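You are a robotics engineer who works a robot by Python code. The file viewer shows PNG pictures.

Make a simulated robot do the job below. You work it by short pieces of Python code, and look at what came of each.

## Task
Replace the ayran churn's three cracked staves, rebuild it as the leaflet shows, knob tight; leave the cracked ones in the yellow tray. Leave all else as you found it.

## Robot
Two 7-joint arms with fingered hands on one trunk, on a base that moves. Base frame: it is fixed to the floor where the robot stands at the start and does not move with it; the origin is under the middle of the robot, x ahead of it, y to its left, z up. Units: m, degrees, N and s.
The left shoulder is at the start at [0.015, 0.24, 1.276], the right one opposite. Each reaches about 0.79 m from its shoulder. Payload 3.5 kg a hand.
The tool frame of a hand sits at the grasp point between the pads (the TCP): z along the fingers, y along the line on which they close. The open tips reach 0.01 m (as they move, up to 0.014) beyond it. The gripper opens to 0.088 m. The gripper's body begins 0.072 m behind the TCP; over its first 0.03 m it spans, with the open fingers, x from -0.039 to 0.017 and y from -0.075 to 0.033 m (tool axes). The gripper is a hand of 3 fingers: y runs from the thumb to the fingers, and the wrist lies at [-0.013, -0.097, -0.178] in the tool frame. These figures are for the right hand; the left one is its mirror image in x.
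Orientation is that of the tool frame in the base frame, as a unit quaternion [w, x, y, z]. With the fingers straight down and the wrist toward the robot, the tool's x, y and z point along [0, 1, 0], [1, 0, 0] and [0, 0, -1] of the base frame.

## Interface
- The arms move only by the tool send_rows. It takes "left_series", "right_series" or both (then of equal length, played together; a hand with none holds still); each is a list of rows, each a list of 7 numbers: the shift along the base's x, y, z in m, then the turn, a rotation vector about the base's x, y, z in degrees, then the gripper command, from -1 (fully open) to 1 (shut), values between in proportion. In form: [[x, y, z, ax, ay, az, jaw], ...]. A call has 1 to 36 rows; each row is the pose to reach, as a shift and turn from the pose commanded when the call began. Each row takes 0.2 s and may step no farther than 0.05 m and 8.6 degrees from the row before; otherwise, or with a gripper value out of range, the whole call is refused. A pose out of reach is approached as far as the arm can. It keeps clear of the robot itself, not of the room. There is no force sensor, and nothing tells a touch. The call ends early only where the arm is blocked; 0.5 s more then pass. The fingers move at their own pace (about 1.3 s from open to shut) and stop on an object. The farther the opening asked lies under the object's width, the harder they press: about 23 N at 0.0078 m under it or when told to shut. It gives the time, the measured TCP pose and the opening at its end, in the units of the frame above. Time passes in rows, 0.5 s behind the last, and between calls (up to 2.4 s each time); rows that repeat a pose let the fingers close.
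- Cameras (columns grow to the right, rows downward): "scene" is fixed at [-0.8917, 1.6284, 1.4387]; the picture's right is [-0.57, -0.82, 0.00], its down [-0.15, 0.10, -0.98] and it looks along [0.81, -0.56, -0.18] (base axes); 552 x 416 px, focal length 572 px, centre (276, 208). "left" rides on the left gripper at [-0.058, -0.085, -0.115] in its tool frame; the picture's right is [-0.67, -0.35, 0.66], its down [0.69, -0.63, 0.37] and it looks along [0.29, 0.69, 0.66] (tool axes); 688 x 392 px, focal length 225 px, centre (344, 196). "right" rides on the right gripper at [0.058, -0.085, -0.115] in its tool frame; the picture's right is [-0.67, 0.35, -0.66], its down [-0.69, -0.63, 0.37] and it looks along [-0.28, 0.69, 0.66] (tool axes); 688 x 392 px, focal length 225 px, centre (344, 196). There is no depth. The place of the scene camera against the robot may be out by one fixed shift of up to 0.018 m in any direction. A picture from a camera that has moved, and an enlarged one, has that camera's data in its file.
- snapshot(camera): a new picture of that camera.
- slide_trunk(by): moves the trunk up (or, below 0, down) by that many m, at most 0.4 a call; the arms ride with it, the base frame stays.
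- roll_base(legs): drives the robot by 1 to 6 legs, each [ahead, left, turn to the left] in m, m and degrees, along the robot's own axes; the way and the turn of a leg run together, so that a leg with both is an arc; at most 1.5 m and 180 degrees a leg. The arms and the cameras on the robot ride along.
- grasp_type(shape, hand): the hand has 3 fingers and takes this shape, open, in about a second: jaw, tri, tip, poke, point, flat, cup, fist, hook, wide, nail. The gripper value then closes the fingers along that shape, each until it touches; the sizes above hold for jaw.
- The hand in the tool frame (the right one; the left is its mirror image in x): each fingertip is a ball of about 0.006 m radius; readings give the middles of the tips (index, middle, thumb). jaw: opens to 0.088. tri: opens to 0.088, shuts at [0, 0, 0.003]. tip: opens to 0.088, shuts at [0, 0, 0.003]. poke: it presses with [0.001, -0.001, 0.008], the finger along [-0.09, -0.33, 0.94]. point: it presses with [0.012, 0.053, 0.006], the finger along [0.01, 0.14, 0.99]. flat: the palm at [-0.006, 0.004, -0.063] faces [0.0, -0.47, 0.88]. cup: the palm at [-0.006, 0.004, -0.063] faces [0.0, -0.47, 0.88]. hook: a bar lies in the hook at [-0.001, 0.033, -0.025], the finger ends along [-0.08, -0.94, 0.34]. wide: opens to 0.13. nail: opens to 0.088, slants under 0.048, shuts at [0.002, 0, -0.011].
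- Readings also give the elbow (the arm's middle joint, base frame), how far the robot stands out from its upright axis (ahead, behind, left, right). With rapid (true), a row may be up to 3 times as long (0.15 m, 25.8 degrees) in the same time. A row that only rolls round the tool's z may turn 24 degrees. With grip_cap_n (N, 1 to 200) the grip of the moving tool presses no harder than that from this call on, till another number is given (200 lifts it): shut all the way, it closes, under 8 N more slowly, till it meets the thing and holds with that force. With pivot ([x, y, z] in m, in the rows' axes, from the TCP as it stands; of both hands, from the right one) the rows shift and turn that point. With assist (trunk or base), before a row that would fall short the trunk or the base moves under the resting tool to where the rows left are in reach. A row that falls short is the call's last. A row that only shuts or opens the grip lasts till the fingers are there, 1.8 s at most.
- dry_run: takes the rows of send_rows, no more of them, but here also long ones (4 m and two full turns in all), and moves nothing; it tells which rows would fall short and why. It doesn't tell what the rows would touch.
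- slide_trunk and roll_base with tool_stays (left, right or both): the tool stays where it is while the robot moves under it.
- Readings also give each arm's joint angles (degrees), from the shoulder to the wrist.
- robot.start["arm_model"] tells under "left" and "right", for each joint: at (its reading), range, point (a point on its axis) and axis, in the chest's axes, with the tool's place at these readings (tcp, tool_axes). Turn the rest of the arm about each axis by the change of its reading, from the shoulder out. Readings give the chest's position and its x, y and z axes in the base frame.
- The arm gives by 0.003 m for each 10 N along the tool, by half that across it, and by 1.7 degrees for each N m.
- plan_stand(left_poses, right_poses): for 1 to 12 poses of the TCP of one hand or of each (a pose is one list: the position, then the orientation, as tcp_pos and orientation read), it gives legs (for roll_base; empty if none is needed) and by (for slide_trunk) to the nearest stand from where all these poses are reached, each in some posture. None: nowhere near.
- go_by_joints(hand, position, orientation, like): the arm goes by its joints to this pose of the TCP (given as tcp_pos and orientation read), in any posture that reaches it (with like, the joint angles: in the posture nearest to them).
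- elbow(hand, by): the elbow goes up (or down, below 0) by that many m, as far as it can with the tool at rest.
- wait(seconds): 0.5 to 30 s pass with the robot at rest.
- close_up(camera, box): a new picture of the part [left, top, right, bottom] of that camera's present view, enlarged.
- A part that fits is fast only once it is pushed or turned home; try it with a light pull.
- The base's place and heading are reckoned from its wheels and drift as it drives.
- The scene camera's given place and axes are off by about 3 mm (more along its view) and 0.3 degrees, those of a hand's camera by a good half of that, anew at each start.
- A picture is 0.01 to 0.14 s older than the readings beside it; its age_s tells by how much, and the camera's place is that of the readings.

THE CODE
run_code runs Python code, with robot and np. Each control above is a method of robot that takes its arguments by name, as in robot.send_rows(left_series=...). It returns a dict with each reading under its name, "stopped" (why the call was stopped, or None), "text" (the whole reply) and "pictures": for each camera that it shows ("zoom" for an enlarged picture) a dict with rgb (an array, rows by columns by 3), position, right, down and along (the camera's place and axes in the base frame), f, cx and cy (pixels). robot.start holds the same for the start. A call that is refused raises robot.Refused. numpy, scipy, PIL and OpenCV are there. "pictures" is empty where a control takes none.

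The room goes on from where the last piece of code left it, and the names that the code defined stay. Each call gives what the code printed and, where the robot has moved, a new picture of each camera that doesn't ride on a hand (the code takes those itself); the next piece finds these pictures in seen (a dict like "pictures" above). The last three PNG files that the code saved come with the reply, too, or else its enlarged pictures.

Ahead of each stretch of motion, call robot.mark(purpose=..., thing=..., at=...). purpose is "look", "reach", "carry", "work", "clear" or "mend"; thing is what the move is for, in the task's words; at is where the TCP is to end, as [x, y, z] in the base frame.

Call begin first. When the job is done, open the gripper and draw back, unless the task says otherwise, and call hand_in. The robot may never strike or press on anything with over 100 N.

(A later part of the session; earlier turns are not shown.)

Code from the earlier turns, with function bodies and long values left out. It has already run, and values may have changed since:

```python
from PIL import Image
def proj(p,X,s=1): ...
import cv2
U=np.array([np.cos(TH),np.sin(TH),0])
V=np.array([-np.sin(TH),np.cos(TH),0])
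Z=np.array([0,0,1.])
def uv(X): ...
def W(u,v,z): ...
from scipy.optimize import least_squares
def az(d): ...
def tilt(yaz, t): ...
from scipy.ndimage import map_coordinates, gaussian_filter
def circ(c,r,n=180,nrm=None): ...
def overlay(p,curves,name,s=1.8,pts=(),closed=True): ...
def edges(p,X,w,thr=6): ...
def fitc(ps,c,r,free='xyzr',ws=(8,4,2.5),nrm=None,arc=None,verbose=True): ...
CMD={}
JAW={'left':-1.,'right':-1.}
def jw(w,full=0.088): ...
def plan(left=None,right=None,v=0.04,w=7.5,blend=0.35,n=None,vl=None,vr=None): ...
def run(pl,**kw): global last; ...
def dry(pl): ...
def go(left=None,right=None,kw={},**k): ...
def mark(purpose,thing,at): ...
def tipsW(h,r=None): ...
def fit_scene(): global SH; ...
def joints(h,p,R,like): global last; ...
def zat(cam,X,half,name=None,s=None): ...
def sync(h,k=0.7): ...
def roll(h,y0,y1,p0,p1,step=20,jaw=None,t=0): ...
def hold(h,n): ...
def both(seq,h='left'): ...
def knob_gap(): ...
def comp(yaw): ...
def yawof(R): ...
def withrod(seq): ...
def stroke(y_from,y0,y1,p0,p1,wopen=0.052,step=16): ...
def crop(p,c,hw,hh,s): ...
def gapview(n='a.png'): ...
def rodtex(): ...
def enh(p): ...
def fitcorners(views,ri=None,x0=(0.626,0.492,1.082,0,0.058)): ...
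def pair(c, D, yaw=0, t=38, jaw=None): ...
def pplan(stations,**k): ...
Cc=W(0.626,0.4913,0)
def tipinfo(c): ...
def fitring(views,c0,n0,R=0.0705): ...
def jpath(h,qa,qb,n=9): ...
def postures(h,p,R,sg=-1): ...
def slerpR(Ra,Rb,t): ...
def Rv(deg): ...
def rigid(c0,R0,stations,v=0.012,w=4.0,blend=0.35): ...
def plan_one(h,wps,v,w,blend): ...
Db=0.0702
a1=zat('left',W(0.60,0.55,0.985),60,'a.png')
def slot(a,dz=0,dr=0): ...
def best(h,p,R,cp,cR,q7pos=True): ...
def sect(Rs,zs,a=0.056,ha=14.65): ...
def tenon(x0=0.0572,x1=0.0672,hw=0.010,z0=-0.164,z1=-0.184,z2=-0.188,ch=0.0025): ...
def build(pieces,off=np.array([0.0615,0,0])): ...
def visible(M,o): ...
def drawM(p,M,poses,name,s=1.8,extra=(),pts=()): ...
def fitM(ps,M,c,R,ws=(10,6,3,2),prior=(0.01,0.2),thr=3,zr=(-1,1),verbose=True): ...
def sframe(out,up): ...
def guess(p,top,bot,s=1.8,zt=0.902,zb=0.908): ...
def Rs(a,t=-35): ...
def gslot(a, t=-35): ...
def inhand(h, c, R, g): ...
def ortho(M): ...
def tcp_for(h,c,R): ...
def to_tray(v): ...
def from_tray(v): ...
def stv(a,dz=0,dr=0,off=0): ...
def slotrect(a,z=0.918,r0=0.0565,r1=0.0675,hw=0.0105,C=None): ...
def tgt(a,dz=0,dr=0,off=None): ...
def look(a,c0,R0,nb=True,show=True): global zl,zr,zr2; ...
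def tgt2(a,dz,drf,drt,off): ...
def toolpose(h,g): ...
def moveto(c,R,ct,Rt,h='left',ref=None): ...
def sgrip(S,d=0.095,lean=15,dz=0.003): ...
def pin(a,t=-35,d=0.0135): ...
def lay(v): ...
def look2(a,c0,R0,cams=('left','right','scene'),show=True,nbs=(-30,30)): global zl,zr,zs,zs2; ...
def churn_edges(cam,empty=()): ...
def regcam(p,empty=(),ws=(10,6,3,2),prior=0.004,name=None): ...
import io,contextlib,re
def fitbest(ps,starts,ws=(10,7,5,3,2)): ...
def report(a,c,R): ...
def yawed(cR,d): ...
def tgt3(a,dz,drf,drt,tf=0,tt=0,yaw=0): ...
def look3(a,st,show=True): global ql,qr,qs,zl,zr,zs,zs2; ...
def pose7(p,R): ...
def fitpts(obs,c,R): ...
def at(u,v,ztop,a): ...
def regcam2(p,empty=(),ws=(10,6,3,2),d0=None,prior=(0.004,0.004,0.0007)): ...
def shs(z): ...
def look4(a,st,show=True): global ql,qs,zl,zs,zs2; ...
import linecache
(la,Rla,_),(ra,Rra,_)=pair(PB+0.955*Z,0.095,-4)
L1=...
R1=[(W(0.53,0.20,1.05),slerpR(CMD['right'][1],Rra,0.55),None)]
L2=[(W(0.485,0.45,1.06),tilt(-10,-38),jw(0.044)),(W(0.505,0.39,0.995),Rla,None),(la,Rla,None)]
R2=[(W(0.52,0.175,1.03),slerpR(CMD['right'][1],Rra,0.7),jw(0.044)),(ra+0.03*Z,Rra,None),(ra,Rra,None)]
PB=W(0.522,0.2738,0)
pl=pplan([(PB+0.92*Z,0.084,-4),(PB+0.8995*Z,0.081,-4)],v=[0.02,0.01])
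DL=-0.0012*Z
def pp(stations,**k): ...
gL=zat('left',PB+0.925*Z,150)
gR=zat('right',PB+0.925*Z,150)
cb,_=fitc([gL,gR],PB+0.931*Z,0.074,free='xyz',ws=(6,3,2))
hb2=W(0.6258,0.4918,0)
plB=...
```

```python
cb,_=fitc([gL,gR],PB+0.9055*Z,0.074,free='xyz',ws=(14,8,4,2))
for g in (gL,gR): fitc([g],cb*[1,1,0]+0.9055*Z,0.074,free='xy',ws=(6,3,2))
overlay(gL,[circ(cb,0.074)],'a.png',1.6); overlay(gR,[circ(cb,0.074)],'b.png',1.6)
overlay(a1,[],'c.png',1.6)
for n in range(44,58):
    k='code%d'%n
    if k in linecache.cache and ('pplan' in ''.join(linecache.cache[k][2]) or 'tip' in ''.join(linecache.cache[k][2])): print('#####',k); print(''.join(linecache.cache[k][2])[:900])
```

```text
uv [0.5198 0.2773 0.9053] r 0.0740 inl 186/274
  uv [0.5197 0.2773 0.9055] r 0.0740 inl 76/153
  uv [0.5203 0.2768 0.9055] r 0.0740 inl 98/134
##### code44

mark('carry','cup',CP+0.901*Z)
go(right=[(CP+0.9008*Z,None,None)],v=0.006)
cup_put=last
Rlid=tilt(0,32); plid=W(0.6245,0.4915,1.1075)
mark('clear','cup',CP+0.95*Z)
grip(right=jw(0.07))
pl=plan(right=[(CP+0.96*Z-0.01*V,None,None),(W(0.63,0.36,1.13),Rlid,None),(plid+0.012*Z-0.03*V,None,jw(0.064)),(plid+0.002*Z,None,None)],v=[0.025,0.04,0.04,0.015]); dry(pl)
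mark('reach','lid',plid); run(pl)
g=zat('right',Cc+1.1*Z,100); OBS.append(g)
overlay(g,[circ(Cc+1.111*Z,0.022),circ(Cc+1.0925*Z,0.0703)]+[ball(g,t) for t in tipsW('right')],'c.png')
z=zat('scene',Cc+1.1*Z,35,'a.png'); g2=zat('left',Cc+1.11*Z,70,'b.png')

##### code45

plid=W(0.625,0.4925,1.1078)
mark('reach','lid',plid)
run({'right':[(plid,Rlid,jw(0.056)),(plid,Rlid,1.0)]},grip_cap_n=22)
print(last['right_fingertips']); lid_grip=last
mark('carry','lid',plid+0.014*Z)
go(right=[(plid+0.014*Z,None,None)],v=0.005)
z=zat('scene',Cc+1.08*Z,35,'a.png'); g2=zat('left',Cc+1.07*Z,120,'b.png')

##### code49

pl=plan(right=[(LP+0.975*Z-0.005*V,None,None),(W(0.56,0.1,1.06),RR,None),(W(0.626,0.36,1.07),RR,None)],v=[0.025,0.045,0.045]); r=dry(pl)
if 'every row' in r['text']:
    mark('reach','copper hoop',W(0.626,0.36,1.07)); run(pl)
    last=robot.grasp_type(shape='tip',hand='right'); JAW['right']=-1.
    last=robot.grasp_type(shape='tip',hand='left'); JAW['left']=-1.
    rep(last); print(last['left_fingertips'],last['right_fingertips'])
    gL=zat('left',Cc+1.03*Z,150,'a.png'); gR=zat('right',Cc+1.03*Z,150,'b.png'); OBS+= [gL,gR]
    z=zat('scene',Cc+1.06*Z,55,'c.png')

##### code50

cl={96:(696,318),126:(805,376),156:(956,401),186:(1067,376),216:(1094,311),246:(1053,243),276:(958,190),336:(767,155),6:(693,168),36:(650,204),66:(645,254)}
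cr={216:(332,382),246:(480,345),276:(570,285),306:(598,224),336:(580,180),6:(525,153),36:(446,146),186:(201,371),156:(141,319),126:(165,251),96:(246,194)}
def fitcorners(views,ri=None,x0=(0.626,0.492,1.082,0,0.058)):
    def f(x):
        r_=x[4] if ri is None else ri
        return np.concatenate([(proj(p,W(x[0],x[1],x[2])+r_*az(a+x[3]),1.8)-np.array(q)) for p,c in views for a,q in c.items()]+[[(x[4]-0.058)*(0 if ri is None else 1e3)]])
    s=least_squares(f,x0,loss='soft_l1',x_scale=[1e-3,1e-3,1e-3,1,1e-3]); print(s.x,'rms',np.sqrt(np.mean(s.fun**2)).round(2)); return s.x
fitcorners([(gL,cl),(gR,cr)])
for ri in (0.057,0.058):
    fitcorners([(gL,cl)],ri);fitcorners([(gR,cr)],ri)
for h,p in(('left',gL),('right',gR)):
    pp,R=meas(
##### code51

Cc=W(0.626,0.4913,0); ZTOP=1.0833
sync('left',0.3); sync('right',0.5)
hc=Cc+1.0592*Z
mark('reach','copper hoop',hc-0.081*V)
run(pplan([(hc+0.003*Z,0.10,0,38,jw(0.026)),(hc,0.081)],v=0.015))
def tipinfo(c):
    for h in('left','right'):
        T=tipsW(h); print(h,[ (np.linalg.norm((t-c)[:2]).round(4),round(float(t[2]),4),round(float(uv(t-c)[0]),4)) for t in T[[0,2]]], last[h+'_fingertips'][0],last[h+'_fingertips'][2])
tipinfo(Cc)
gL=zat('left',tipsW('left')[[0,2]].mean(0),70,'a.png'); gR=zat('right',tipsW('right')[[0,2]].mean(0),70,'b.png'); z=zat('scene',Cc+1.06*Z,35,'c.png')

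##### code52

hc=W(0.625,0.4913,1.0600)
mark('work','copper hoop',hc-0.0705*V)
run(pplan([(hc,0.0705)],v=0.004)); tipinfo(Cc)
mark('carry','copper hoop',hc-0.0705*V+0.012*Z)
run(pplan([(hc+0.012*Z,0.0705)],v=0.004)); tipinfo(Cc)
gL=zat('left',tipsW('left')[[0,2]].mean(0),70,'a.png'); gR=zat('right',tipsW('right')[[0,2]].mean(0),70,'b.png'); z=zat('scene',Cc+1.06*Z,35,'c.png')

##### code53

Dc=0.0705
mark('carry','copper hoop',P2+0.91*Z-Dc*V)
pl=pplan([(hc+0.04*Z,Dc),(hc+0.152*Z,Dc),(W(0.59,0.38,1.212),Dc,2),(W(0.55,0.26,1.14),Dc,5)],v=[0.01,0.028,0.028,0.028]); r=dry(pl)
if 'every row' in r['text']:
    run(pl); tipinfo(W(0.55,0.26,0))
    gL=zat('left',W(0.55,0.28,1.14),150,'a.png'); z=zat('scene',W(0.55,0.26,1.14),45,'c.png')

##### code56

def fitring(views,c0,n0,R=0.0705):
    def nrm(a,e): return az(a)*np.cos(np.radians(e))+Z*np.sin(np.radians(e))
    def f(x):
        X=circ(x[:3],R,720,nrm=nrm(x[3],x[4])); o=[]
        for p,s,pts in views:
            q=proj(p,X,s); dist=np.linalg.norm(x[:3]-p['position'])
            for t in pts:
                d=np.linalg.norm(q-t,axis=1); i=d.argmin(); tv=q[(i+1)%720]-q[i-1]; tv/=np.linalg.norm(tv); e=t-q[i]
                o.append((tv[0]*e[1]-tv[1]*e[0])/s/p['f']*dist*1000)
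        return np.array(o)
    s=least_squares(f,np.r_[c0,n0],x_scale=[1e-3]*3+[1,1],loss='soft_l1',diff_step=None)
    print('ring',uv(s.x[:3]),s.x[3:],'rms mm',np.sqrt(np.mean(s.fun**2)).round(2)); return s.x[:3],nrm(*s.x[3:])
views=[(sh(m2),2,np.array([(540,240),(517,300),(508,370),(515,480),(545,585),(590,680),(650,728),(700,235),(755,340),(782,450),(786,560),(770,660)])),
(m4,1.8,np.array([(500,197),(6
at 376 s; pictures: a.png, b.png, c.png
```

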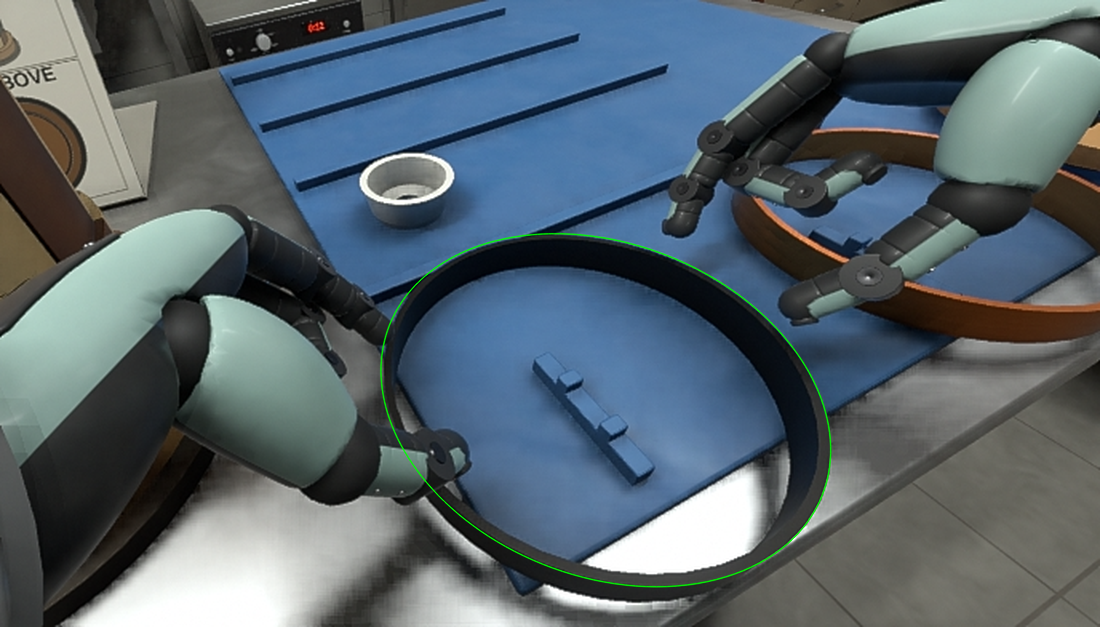

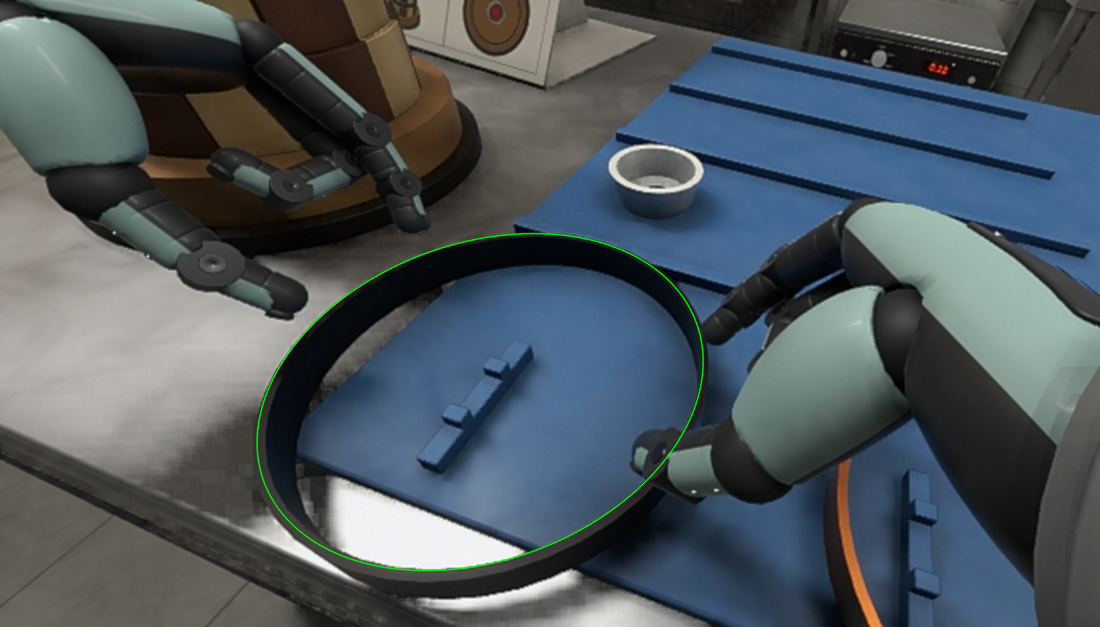

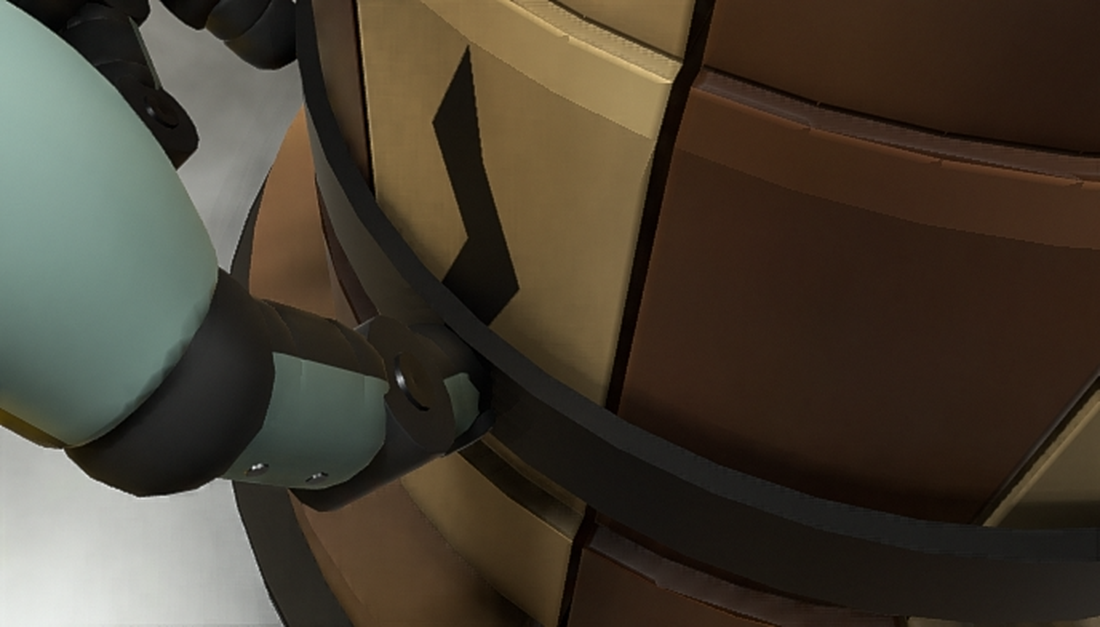

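```python
CMD['right']=(CMD['right'][0]+W(0.0002,-0.0017,-0.0002),CMD['right'][1]); CMD['left']=(CMD['left'][0]+W(0.0006,0,0.0018),CMD['left'][1])
DL=0*Z
def ringfit(gs,c,ro,ri,free='xy'):
    # outer and inner top edges together
    x=np.array(c,float); idx=['xyz'.index(k) for k in free]
    for w in (4,3,2):
        E=[(p,r,edges(p,circ(x,r),w)) for p in gs for r in (ro,ri)]
        def f(y):
            xx=x.copy(); xx[idx]=y
            return np.concatenate([((proj(p,circ(xx,r))-e)*n).sum(1)[ok] for p,r,(e,n,ok) in E])
        s=least_squares(f,x[idx],loss='cauchy',f_scale=0.6,x_scale=0.001); x[idx]=s.x
    return x,int((abs(s.fun)<0.8).sum())
res=[ringfit([gL,gR],W(u,v,0.9055),0.074,0.071,'xyz') for u in (0.516,0.518,0.520) for v in (0.275,0.277)]
cb=max(res,key=lambda a:a[1])[0]; print([(uv(a),b) for a,b in res])
overlay(gL,[circ(cb,0.074),circ(cb,0.071)],'c.png',1.6)
PB=cb*[1,1,0]; Db2=0.0672; zb=0.8995
mark('mend','black hoop',pair(PB+zb*Z,Db2,-4)[1][0])
run(pp([(PB+0.922*Z,0.082,-4),(PB+zb*Z,0.082,-4),(PB+zb*Z,Db2,-4)],v=[0.01,0.012,0.004],blend=0.1)); tipinfo(PB)
gL=zat('left',PB+0.9*Z,150,'a.png'); gR=zat('right',PB+0.9*Z,150,'b.png')
```

```text
[(array([0.5173, 0.2743, 0.9077]), 335), (array([0.5168, 0.2775, 0.9074]), 235), (array([0.5173, 0.2742, 0.9079]), 326), (array([0.5186, 0.2762, 0.9066]), 247), (array([0.5198, 0.2771, 0.9056]), 244), (array([0.5198, 0.2772, 0.9055]), 243)]
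t 378.6 stopped None
  left [0.5221 0.3464 0.8997] err mm [0.1 5.1 0.2] rot 0.9 w 0.0458 q [ 26  36 -54 110  32 -54  96] el [0.29 0.72 1.04]
  right [0.5122 0.2016 0.9001] err mm [-0.5 -5.7  0.6] rot 0.8 w 0.0478 q [  0  30 -23 117  46 -60  65] el [ 0.15 -0.05  1.  ]
left [(np.float64(0.0788), 0.8964, 0.0344), (np.float64(0.0783), 0.8958, -0.0248)] [0.0024, 0.0297, 0.0021] [0.0026, -0.0296, 0.0031]
right [(np.float64(0.0792), 0.8969, 0.0249), (np.float64(0.079), 0.8955, -0.0338)] [-0.0019, 0.0302, 0.0024] [-0.0037, -0.0286, 0.0031]
at 379 s; pictures: scene, c.png, a.png, b.png
```

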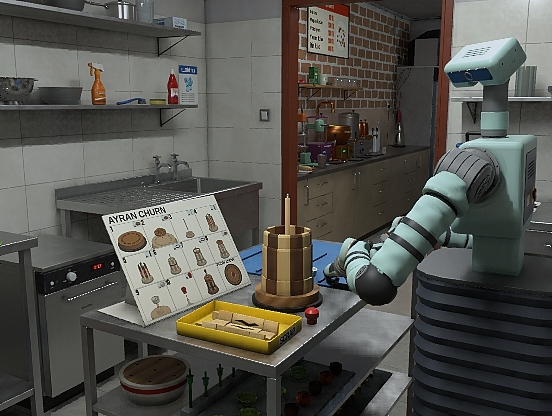

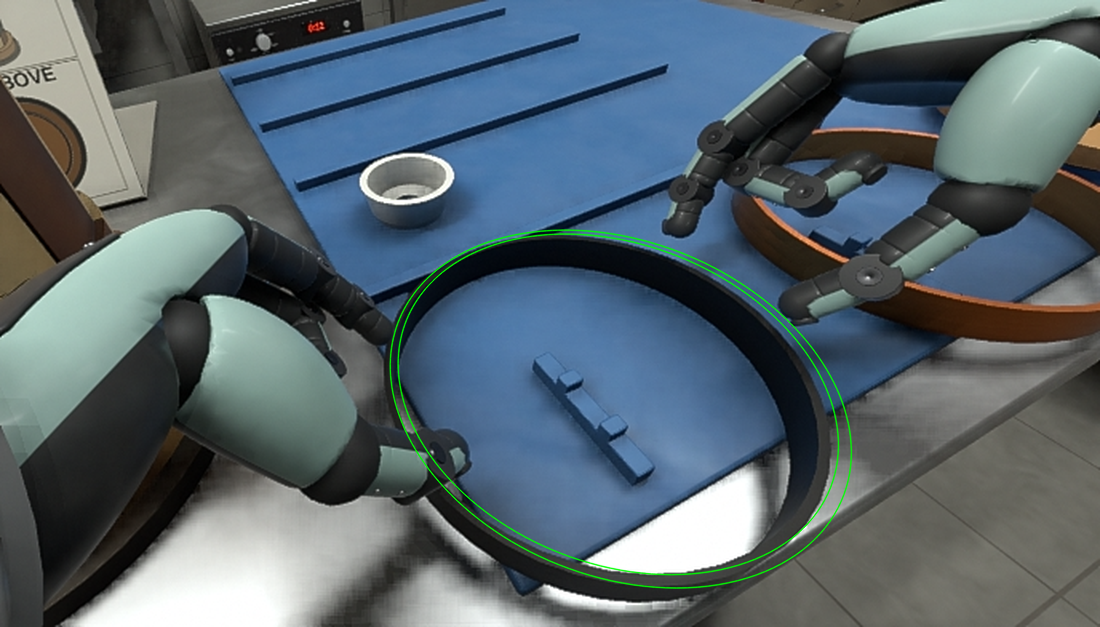

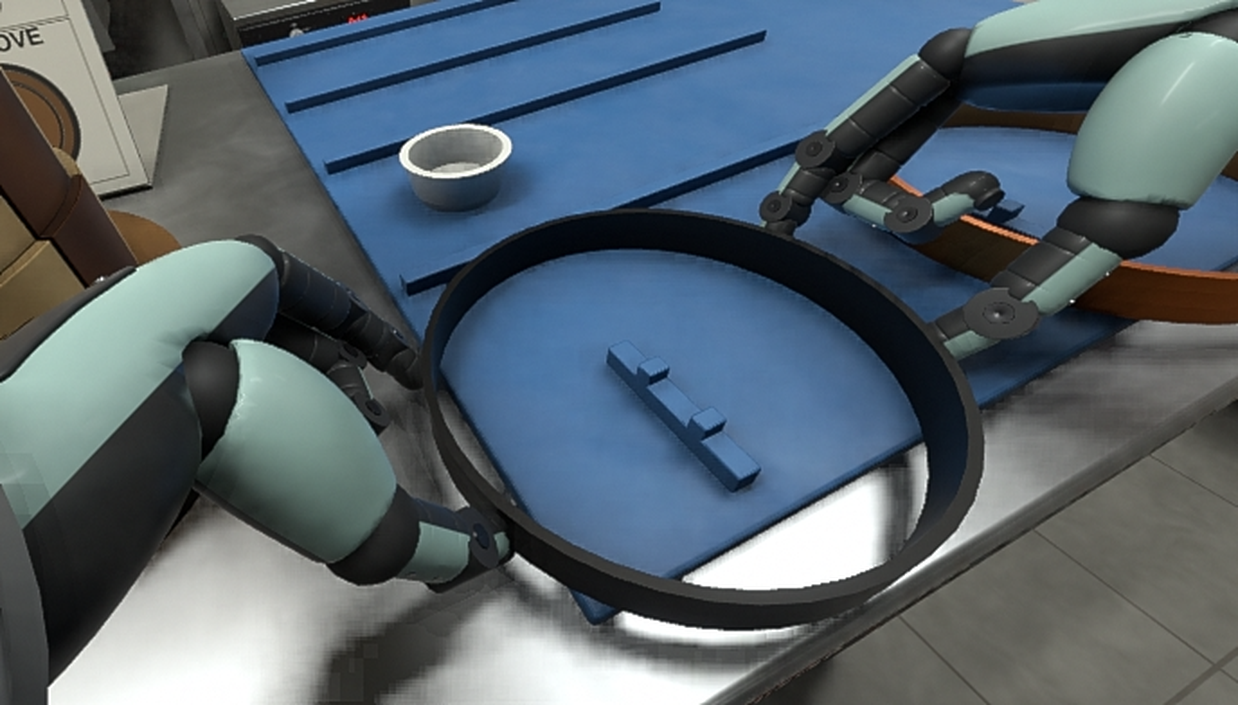

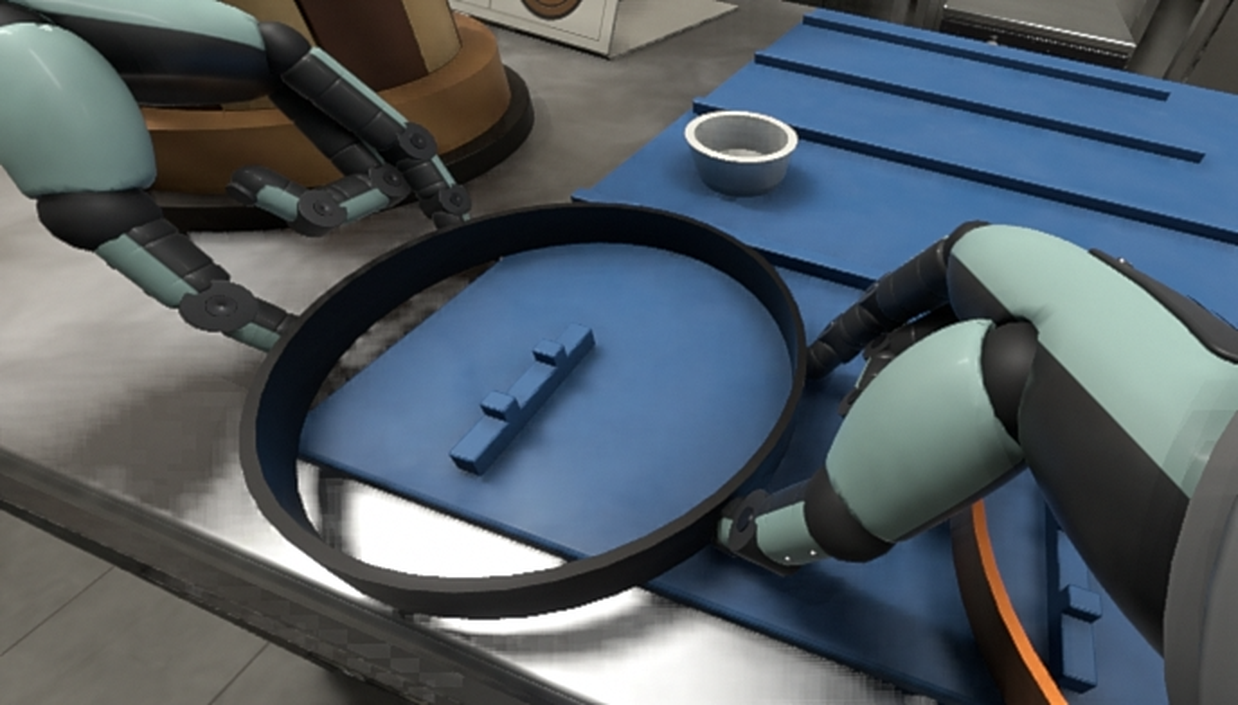

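```python
def hoopz(c,r,tag=''):
    global gL,gR
    gL=zat('left',c,150); gR=zat('right',c,150)
    best=None
    for dz in (0,-0.004,-0.008,0.003):
        buf=io.StringIO()
        with contextlib.redirect_stdout(buf): cc,_=fitc([gL,gR],c+dz*Z,r,free='xyz',ws=(6,3,2))
        k=int(re.search(r'inl (\d+)/',buf.getvalue()).group(1))
        if best is None or k>best[0]: best=(k,cc,buf.getvalue())
    T=np.r_[tipsW('left')[[0,2]],tipsW('right')[[0,2]]]
    print(best[2],' rim over tips mm',((best[1][2]-T[:,2])*1000).round(1))
    overlay(gL,[circ(best[1],r),circ(best[1]-0.018*Z,r)],'a.png',1.6); overlay(gR,[circ(best[1],r),circ(best[1]-0.018*Z,r)],'b.png',1.6); return best[1]
hoopz(PB+0.9055*Z,0.074)
mark('carry','black hoop',pair(PB+0.911*Z,Db2,-4)[1][0])
run(pp([(PB+0.911*Z,Db2,-4)],v=0.004)); tipinfo(PB)
c=hoopz(PB+0.917*Z,0.074)
```

```text
uv [0.5188 0.2764 0.9049] r 0.0740 inl 198/251
  rim over tips mm [8.5 9.1 8.  9.4]
t 379.7 stopped None
  left [0.5242 0.3465 0.9095] err mm [ 2.1  5.2 -1.5] rot 1.1 w 0.0441 q [ 27  37 -54 112  33 -56  97] el [0.29 0.72 1.05]
  right [0.514  0.2031 0.91  ] err mm [ 1.4 -4.1 -1. ] rot 0.7 w 0.0467 q [  0  30 -22 119  46 -61  66] el [ 0.16 -0.05  1.  ]
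left [(np.float64(0.0796), 0.9065, 0.0358), (np.float64(0.0794), 0.9049, -0.0203)] [0.0022, 0.029, 0.0019] [0.0052, -0.0273, 0.0021]
right [(np.float64(0.0758), 0.9078, 0.0256), (np.float64(0.0757), 0.9081, -0.0346)] [0.0003, 0.0288, 0.003] [0.0, -0.0315, 0.0023]
  uv [0.5191 0.2758 0.9154] r 0.0740 inl 177/237
  rim over tips mm [ 8.9 10.5  7.5  7.2]
at 380 s; pictures: scene, a.png, b.png
```

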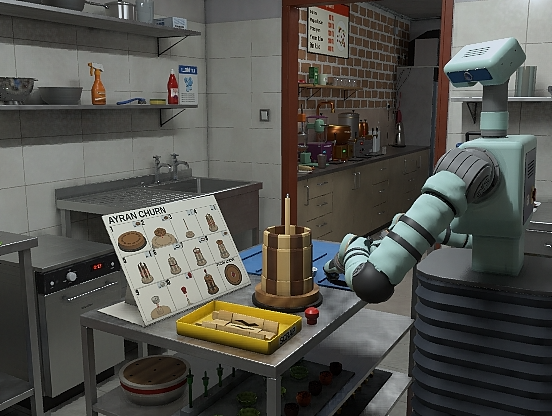

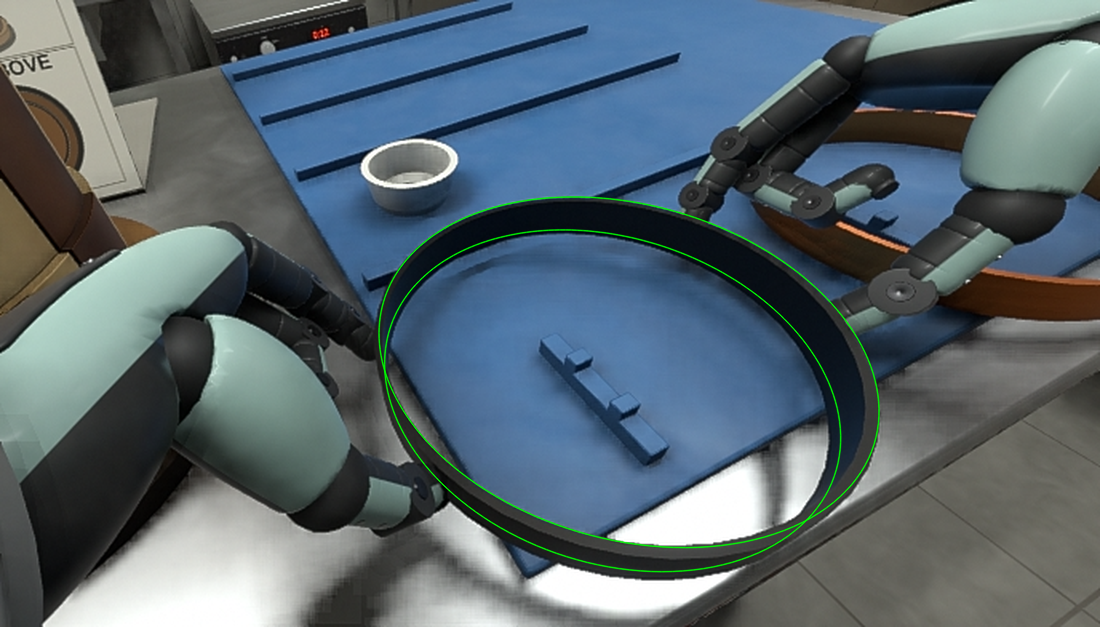

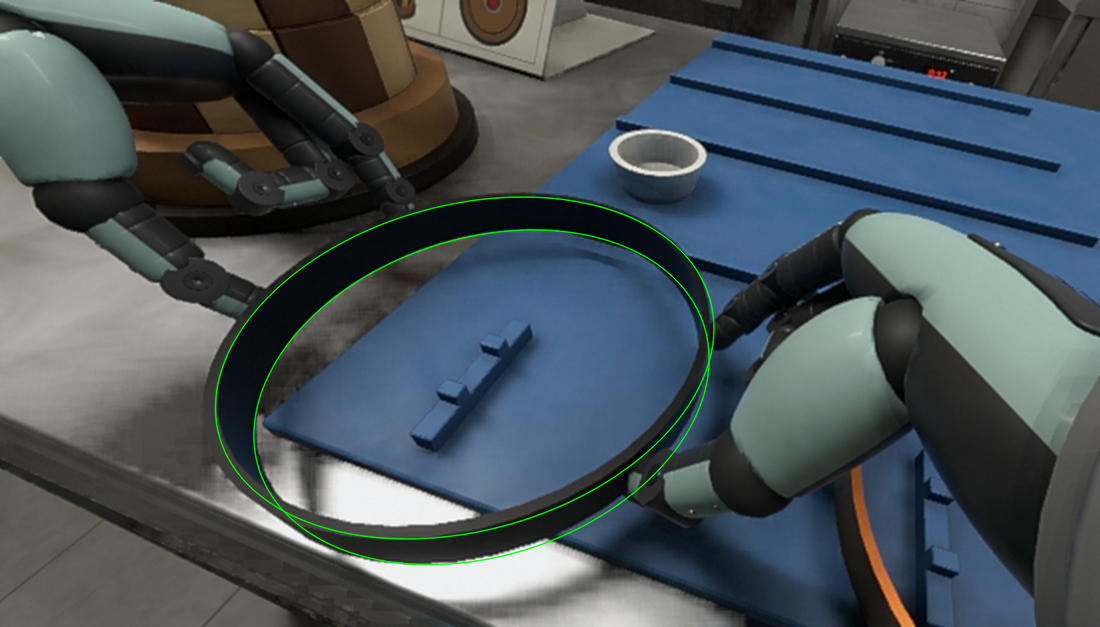

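```python
mark('carry','black hoop',pair(PB+0.955*Z,Db2,-4)[1][0])
run(pp([(PB+0.955*Z,Db2,-4)],v=0.01)); tipinfo(PB)
c=hoopz(PB+0.960*Z,0.074)
zL=zat('left',tipsW('left')[[0,2]].mean(0),60,'a.png'); zR=zat('right',tipsW('right')[[0,2]].mean(0),60,'b.png')
```

```text
t 381.4 stopped None
  left [0.5213 0.341  0.9558] err mm [-0.7 -0.3  0.8] rot 0.4 w 0.04 q [ 30  38 -52 118  39 -64 100] el [0.31 0.72 1.06]
  right [0.5106 0.2075 0.9547] err mm [-2.   0.3 -0.3] rot 0.2 w 0.0375 q [  3  31 -20 125  51 -71  72] el [ 0.17 -0.05  1.01]
left [(np.float64(0.0694), 0.9533, 0.0294), (np.float64(0.072), 0.9522, -0.0231)] [-0.0002, 0.0257, 0.0032] [0.0019, -0.0271, 0.0032]
right [(np.float64(0.0667), 0.9539, 0.0161), (np.float64(0.0643), 0.9575, -0.0272)] [0.0023, 0.0226, 0.0029] [0.0072, -0.021, 0.0021]
  uv [0.5166 0.2745 0.9523] r 0.0740 inl 59/101
  rim over tips mm [-1.   0.1 -1.6 -5.2]
at 382 s; pictures: scene, a.png, b.png
```

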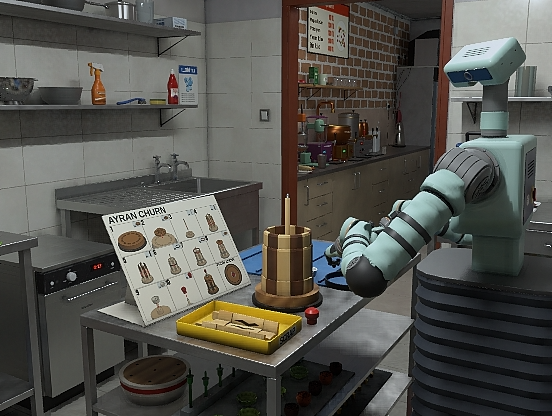

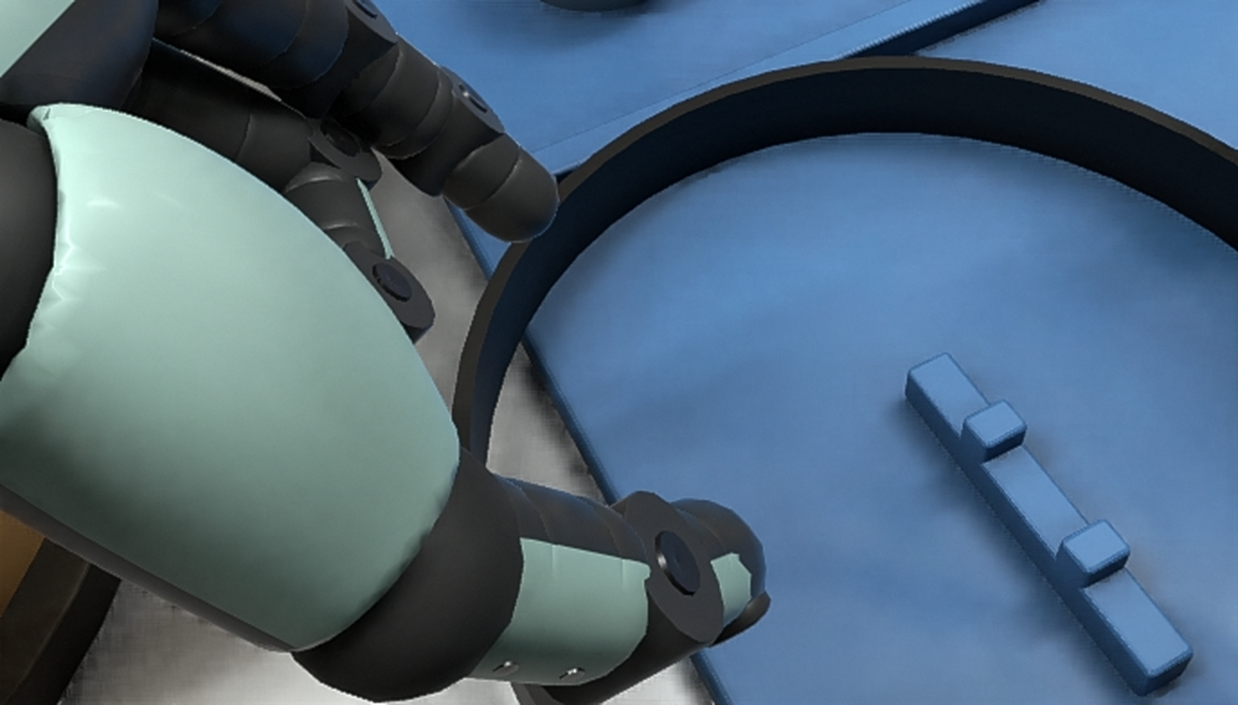

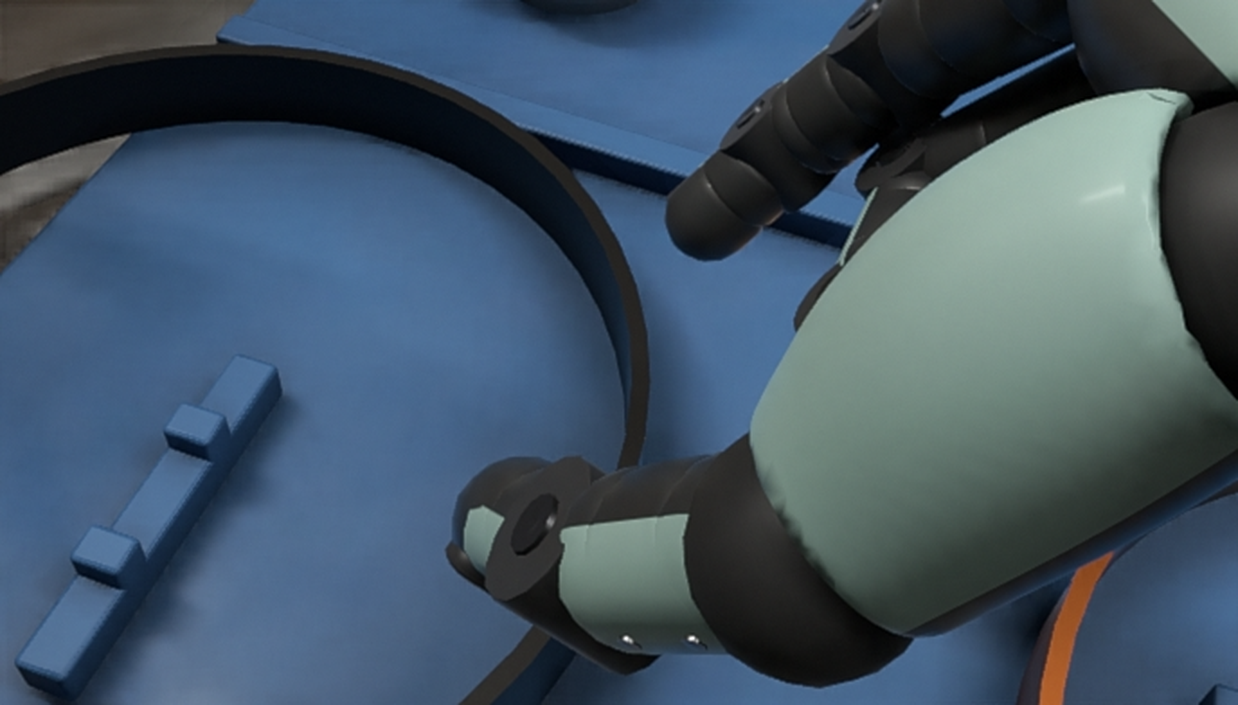

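```python
gL=zat('left',PB+0.905*Z,130); gR=zat('right',PB+0.905*Z,130); zs=zat('scene',W(0.52,0.18,0.9),35)
def circbest(gs,c,r,dus=(-0.008,-0.004,0,0.004,0.008),free='xy',ws=(5,3,2)):
    best=None
    for du in dus:
        for dv in dus:
            buf=io.StringIO()
            with contextlib.redirect_stdout(buf): cc,_=fitc(gs,c+W(du,dv,0),r,free=free,ws=ws)
            k=int(re.search(r'inl (\d+)/',buf.getvalue()).group(1))
            if best is None or k>best[0]: best=(k,cc,buf.getvalue())
    print(best[2],end=''); return best[1]
cl_=circbest([gL],PB+0.9052*Z,0.074); cr_=circbest([gR],PB+0.9052*Z,0.074)
overlay(gL,[circ(cl_,0.074),circ(cl_,0.0708)],'a.png',1.6); overlay(gR,[circ(cr_,0.074),circ(cr_,0.0708)],'b.png',1.6)
ck_=circbest([gL],W(0.517,0.081,0.9052),0.0705)
```

```text
uv [0.5183 0.284  0.9052] r 0.0740 inl 39/68
  uv [0.5216 0.286  0.9052] r 0.0740 inl 74/110
  uv [0.5145 0.0831 0.9052] r 0.0705 inl 83/94
at 382 s; pictures: a.png, b.png
```

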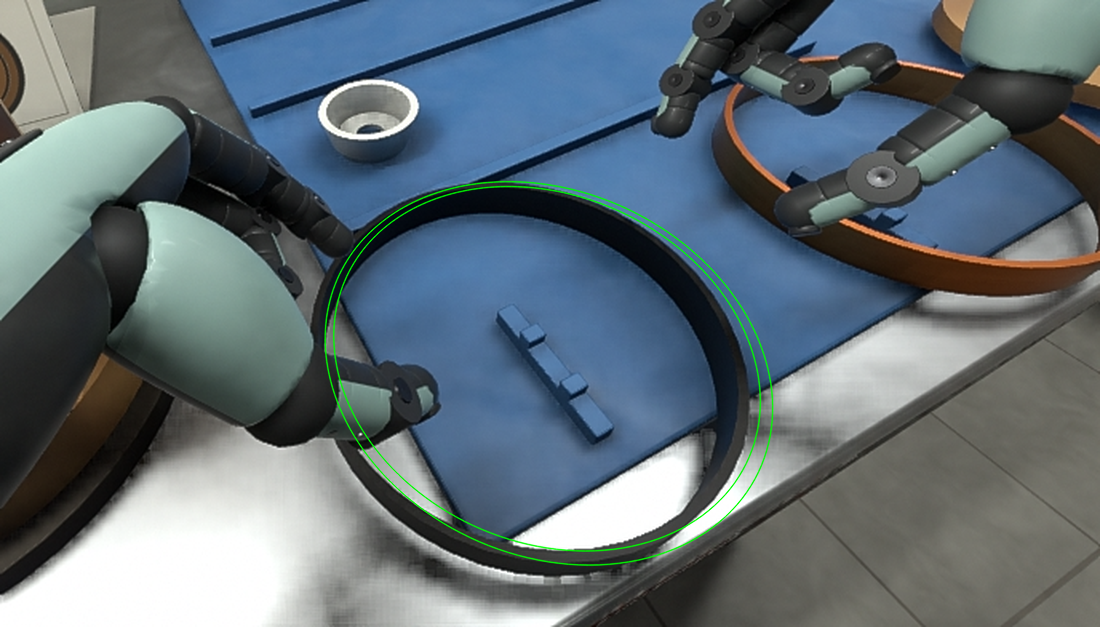

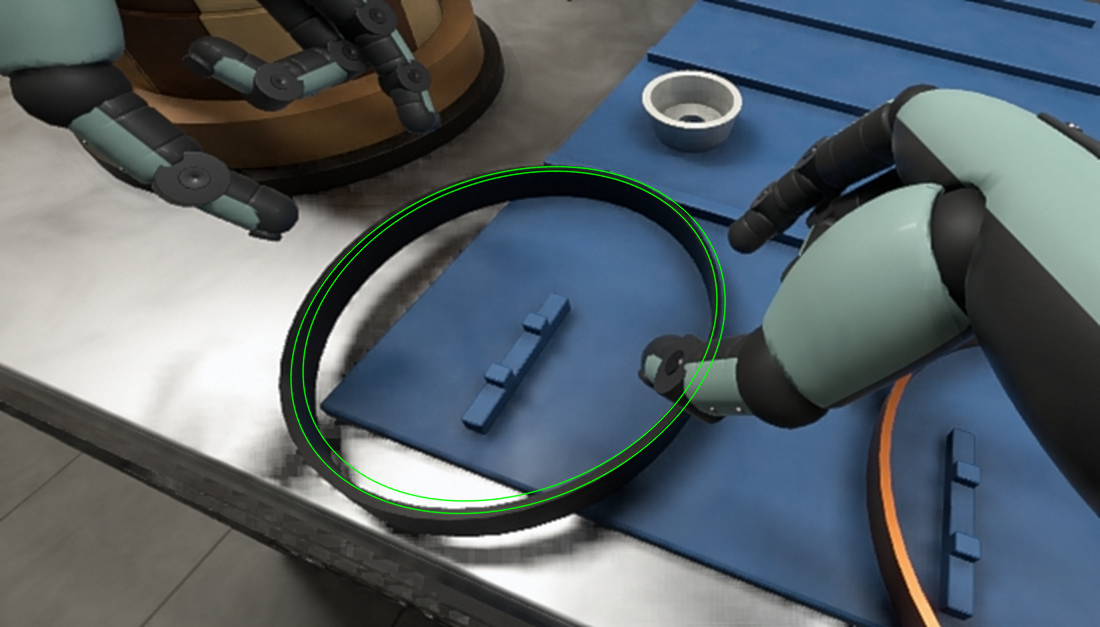

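```python
def ringpts(c,nv,ro,ri,cam,h=0.018,n=120):
    nv=nv/np.linalg.norm(nv); a=U-nv*(U@nv); a/=np.linalg.norm(a); b=np.cross(nv,a); t=np.linspace(0,2*np.pi,n,endpoint=False)
    e=np.cos(t)[:,None]*a+np.sin(t)[:,None]*b; T=-np.sin(t)[:,None]*a+np.cos(t)[:,None]*b
    P=np.r_[c+ro*e,c+ri*e,c+ri*e-h*nv,c+ro*e-h*nv]; d=cam-P; f=(d*np.r_[e,e,e,e]).sum(1)/np.linalg.norm(d,axis=1)
    ok=np.r_[np.ones(2*n,bool),f[2*n:3*n]<-0.08,f[3*n:]>0.08]
    return P,np.r_[T,T,T,T],ok
def fitR(ps,c,tl,ro,ri,ws=(6,4,3,2),prior=(0.01,0.1),ims=None):
    x0=np.r_[c,tl]; x=x0.copy(); ims=ims or [gaussian_filter(p['rgb'].astype(float),(0.7,0.7,0)) for p in ps]
    N=lambda x:Z+x[3]*U+x[4]*V
    for w in ws:
        D=[]
        for p,im in zip(ps,ims):
            X,T,ok=ringpts(x[:3],N(x),ro,ri,p['position']); q=proj(p,X); t=proj(p,X+1e-4*T)-q; t/=np.linalg.norm(t,axis=1)[:,None]; n=np.c_[t[:,1],-t[:,0]]
            ss=np.arange(-w,w+.01,0.25); S=q[:,None]+ss[None,:,None]*n[:,None]
            prof=np.stack([map_coordinates(im[...,k],[S[...,1]-0.5,S[...,0]-0.5],order=1,mode='nearest') for k in range(3)],-1)
            g=np.linalg.norm(np.gradient(prof,0.25,axis=1),axis=2); i=(np.minimum(g,25+0.1*g)*(1-0.3*(ss/w)**2)).argmax(1); H,Wd=im.shape[:2]
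            k=ok&(g.max(1)>4)&(i>0)&(i<len(ss)-1)&(q[:,0]>3)&(q[:,0]<Wd-3)&(q[:,1]>3)&(q[:,1]<H-3)
            D.append((k,(q+ss[i][:,None]*n)[k],n[k]))
        def f(y): return np.concatenate([((proj(p,ringpts(y[:3],N(y),ro,ri,p['position'])[0][k])-e)*n).sum(1) for p,(k,e,n) in zip(ps,D)]+[(y[:3]-x0[:3])/prior[0],(y[3:]-x0[3:])/prior[1]])
        s=least_squares(f,x,loss='cauchy',f_scale=max(0.6,w/5),x_scale=[1e-3]*3+[1e-2]*2,max_nfev=30); x=s.x
    return x[:3],N(x)/np.linalg.norm(N(x)),int((abs(s.fun)<0.8).sum()),len(s.fun)
def ringbest(ps,starts,ro,ri,**k):
    ims=[gaussian_filter(p['rgb'].astype(float),(0.7,0.7,0)) for p in ps]
    b=max((fitR(ps,c,tl,ro,ri,ims=ims,**k) for c,tl in starts),key=lambda a:a[2]); print('  ring top',uv(b[0]),'normal',uv(b[1]).round(3),'inl %d/%d'%b[2:]); return b[0],b[1]
def drawR(p,c,nv,ro,ri,name,s=1.6,pts=()):
    overlay(p,[],name,s,pts=pts); im=np.array(Image.open(name)); X,T,ok=ringpts(c,nv,ro,ri,p['position'])
    for q in proj(p,X[ok],s): cv2.circle(im,(int(q[0]*4-2),int(q[1]*4-2)),4,(0,255,0),-1,cv2.LINE_AA,2)
    Image.fromarray(im).save(name)
st=[(W(u,v,z),tl) for u in (0.516,0.521) for v in (0.286,0.291) for z,tl in ((0.9052,(0,0)),(0.904,(-0.05,0.05)))]
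for gs in ([gL],[gR],[gL,gR]): cb,nb=ringbest(gs,st,0.074,0.0708,prior=(0.003,0.1))
drawR(gL,cb,nb,0.074,0.0708,'a.png'); drawR(gR,cb,nb,0.074,0.0708,'b.png'); drawR(shs(zs),cb,nb,0.074,0.0708,'c.png',2)
```

```text
ring top [0.5214 0.2888 0.9044] normal [-0.007  0.004  1.   ] inl 304/327
  ring top [0.519  0.2866 0.9077] normal [-0.009  0.     1.   ] inl 311/334
  ring top [0.5215 0.2894 0.9053] normal [0.002 0.003 1.   ] inl 479/593
at 382 s; pictures: a.png, b.png, c.png
```

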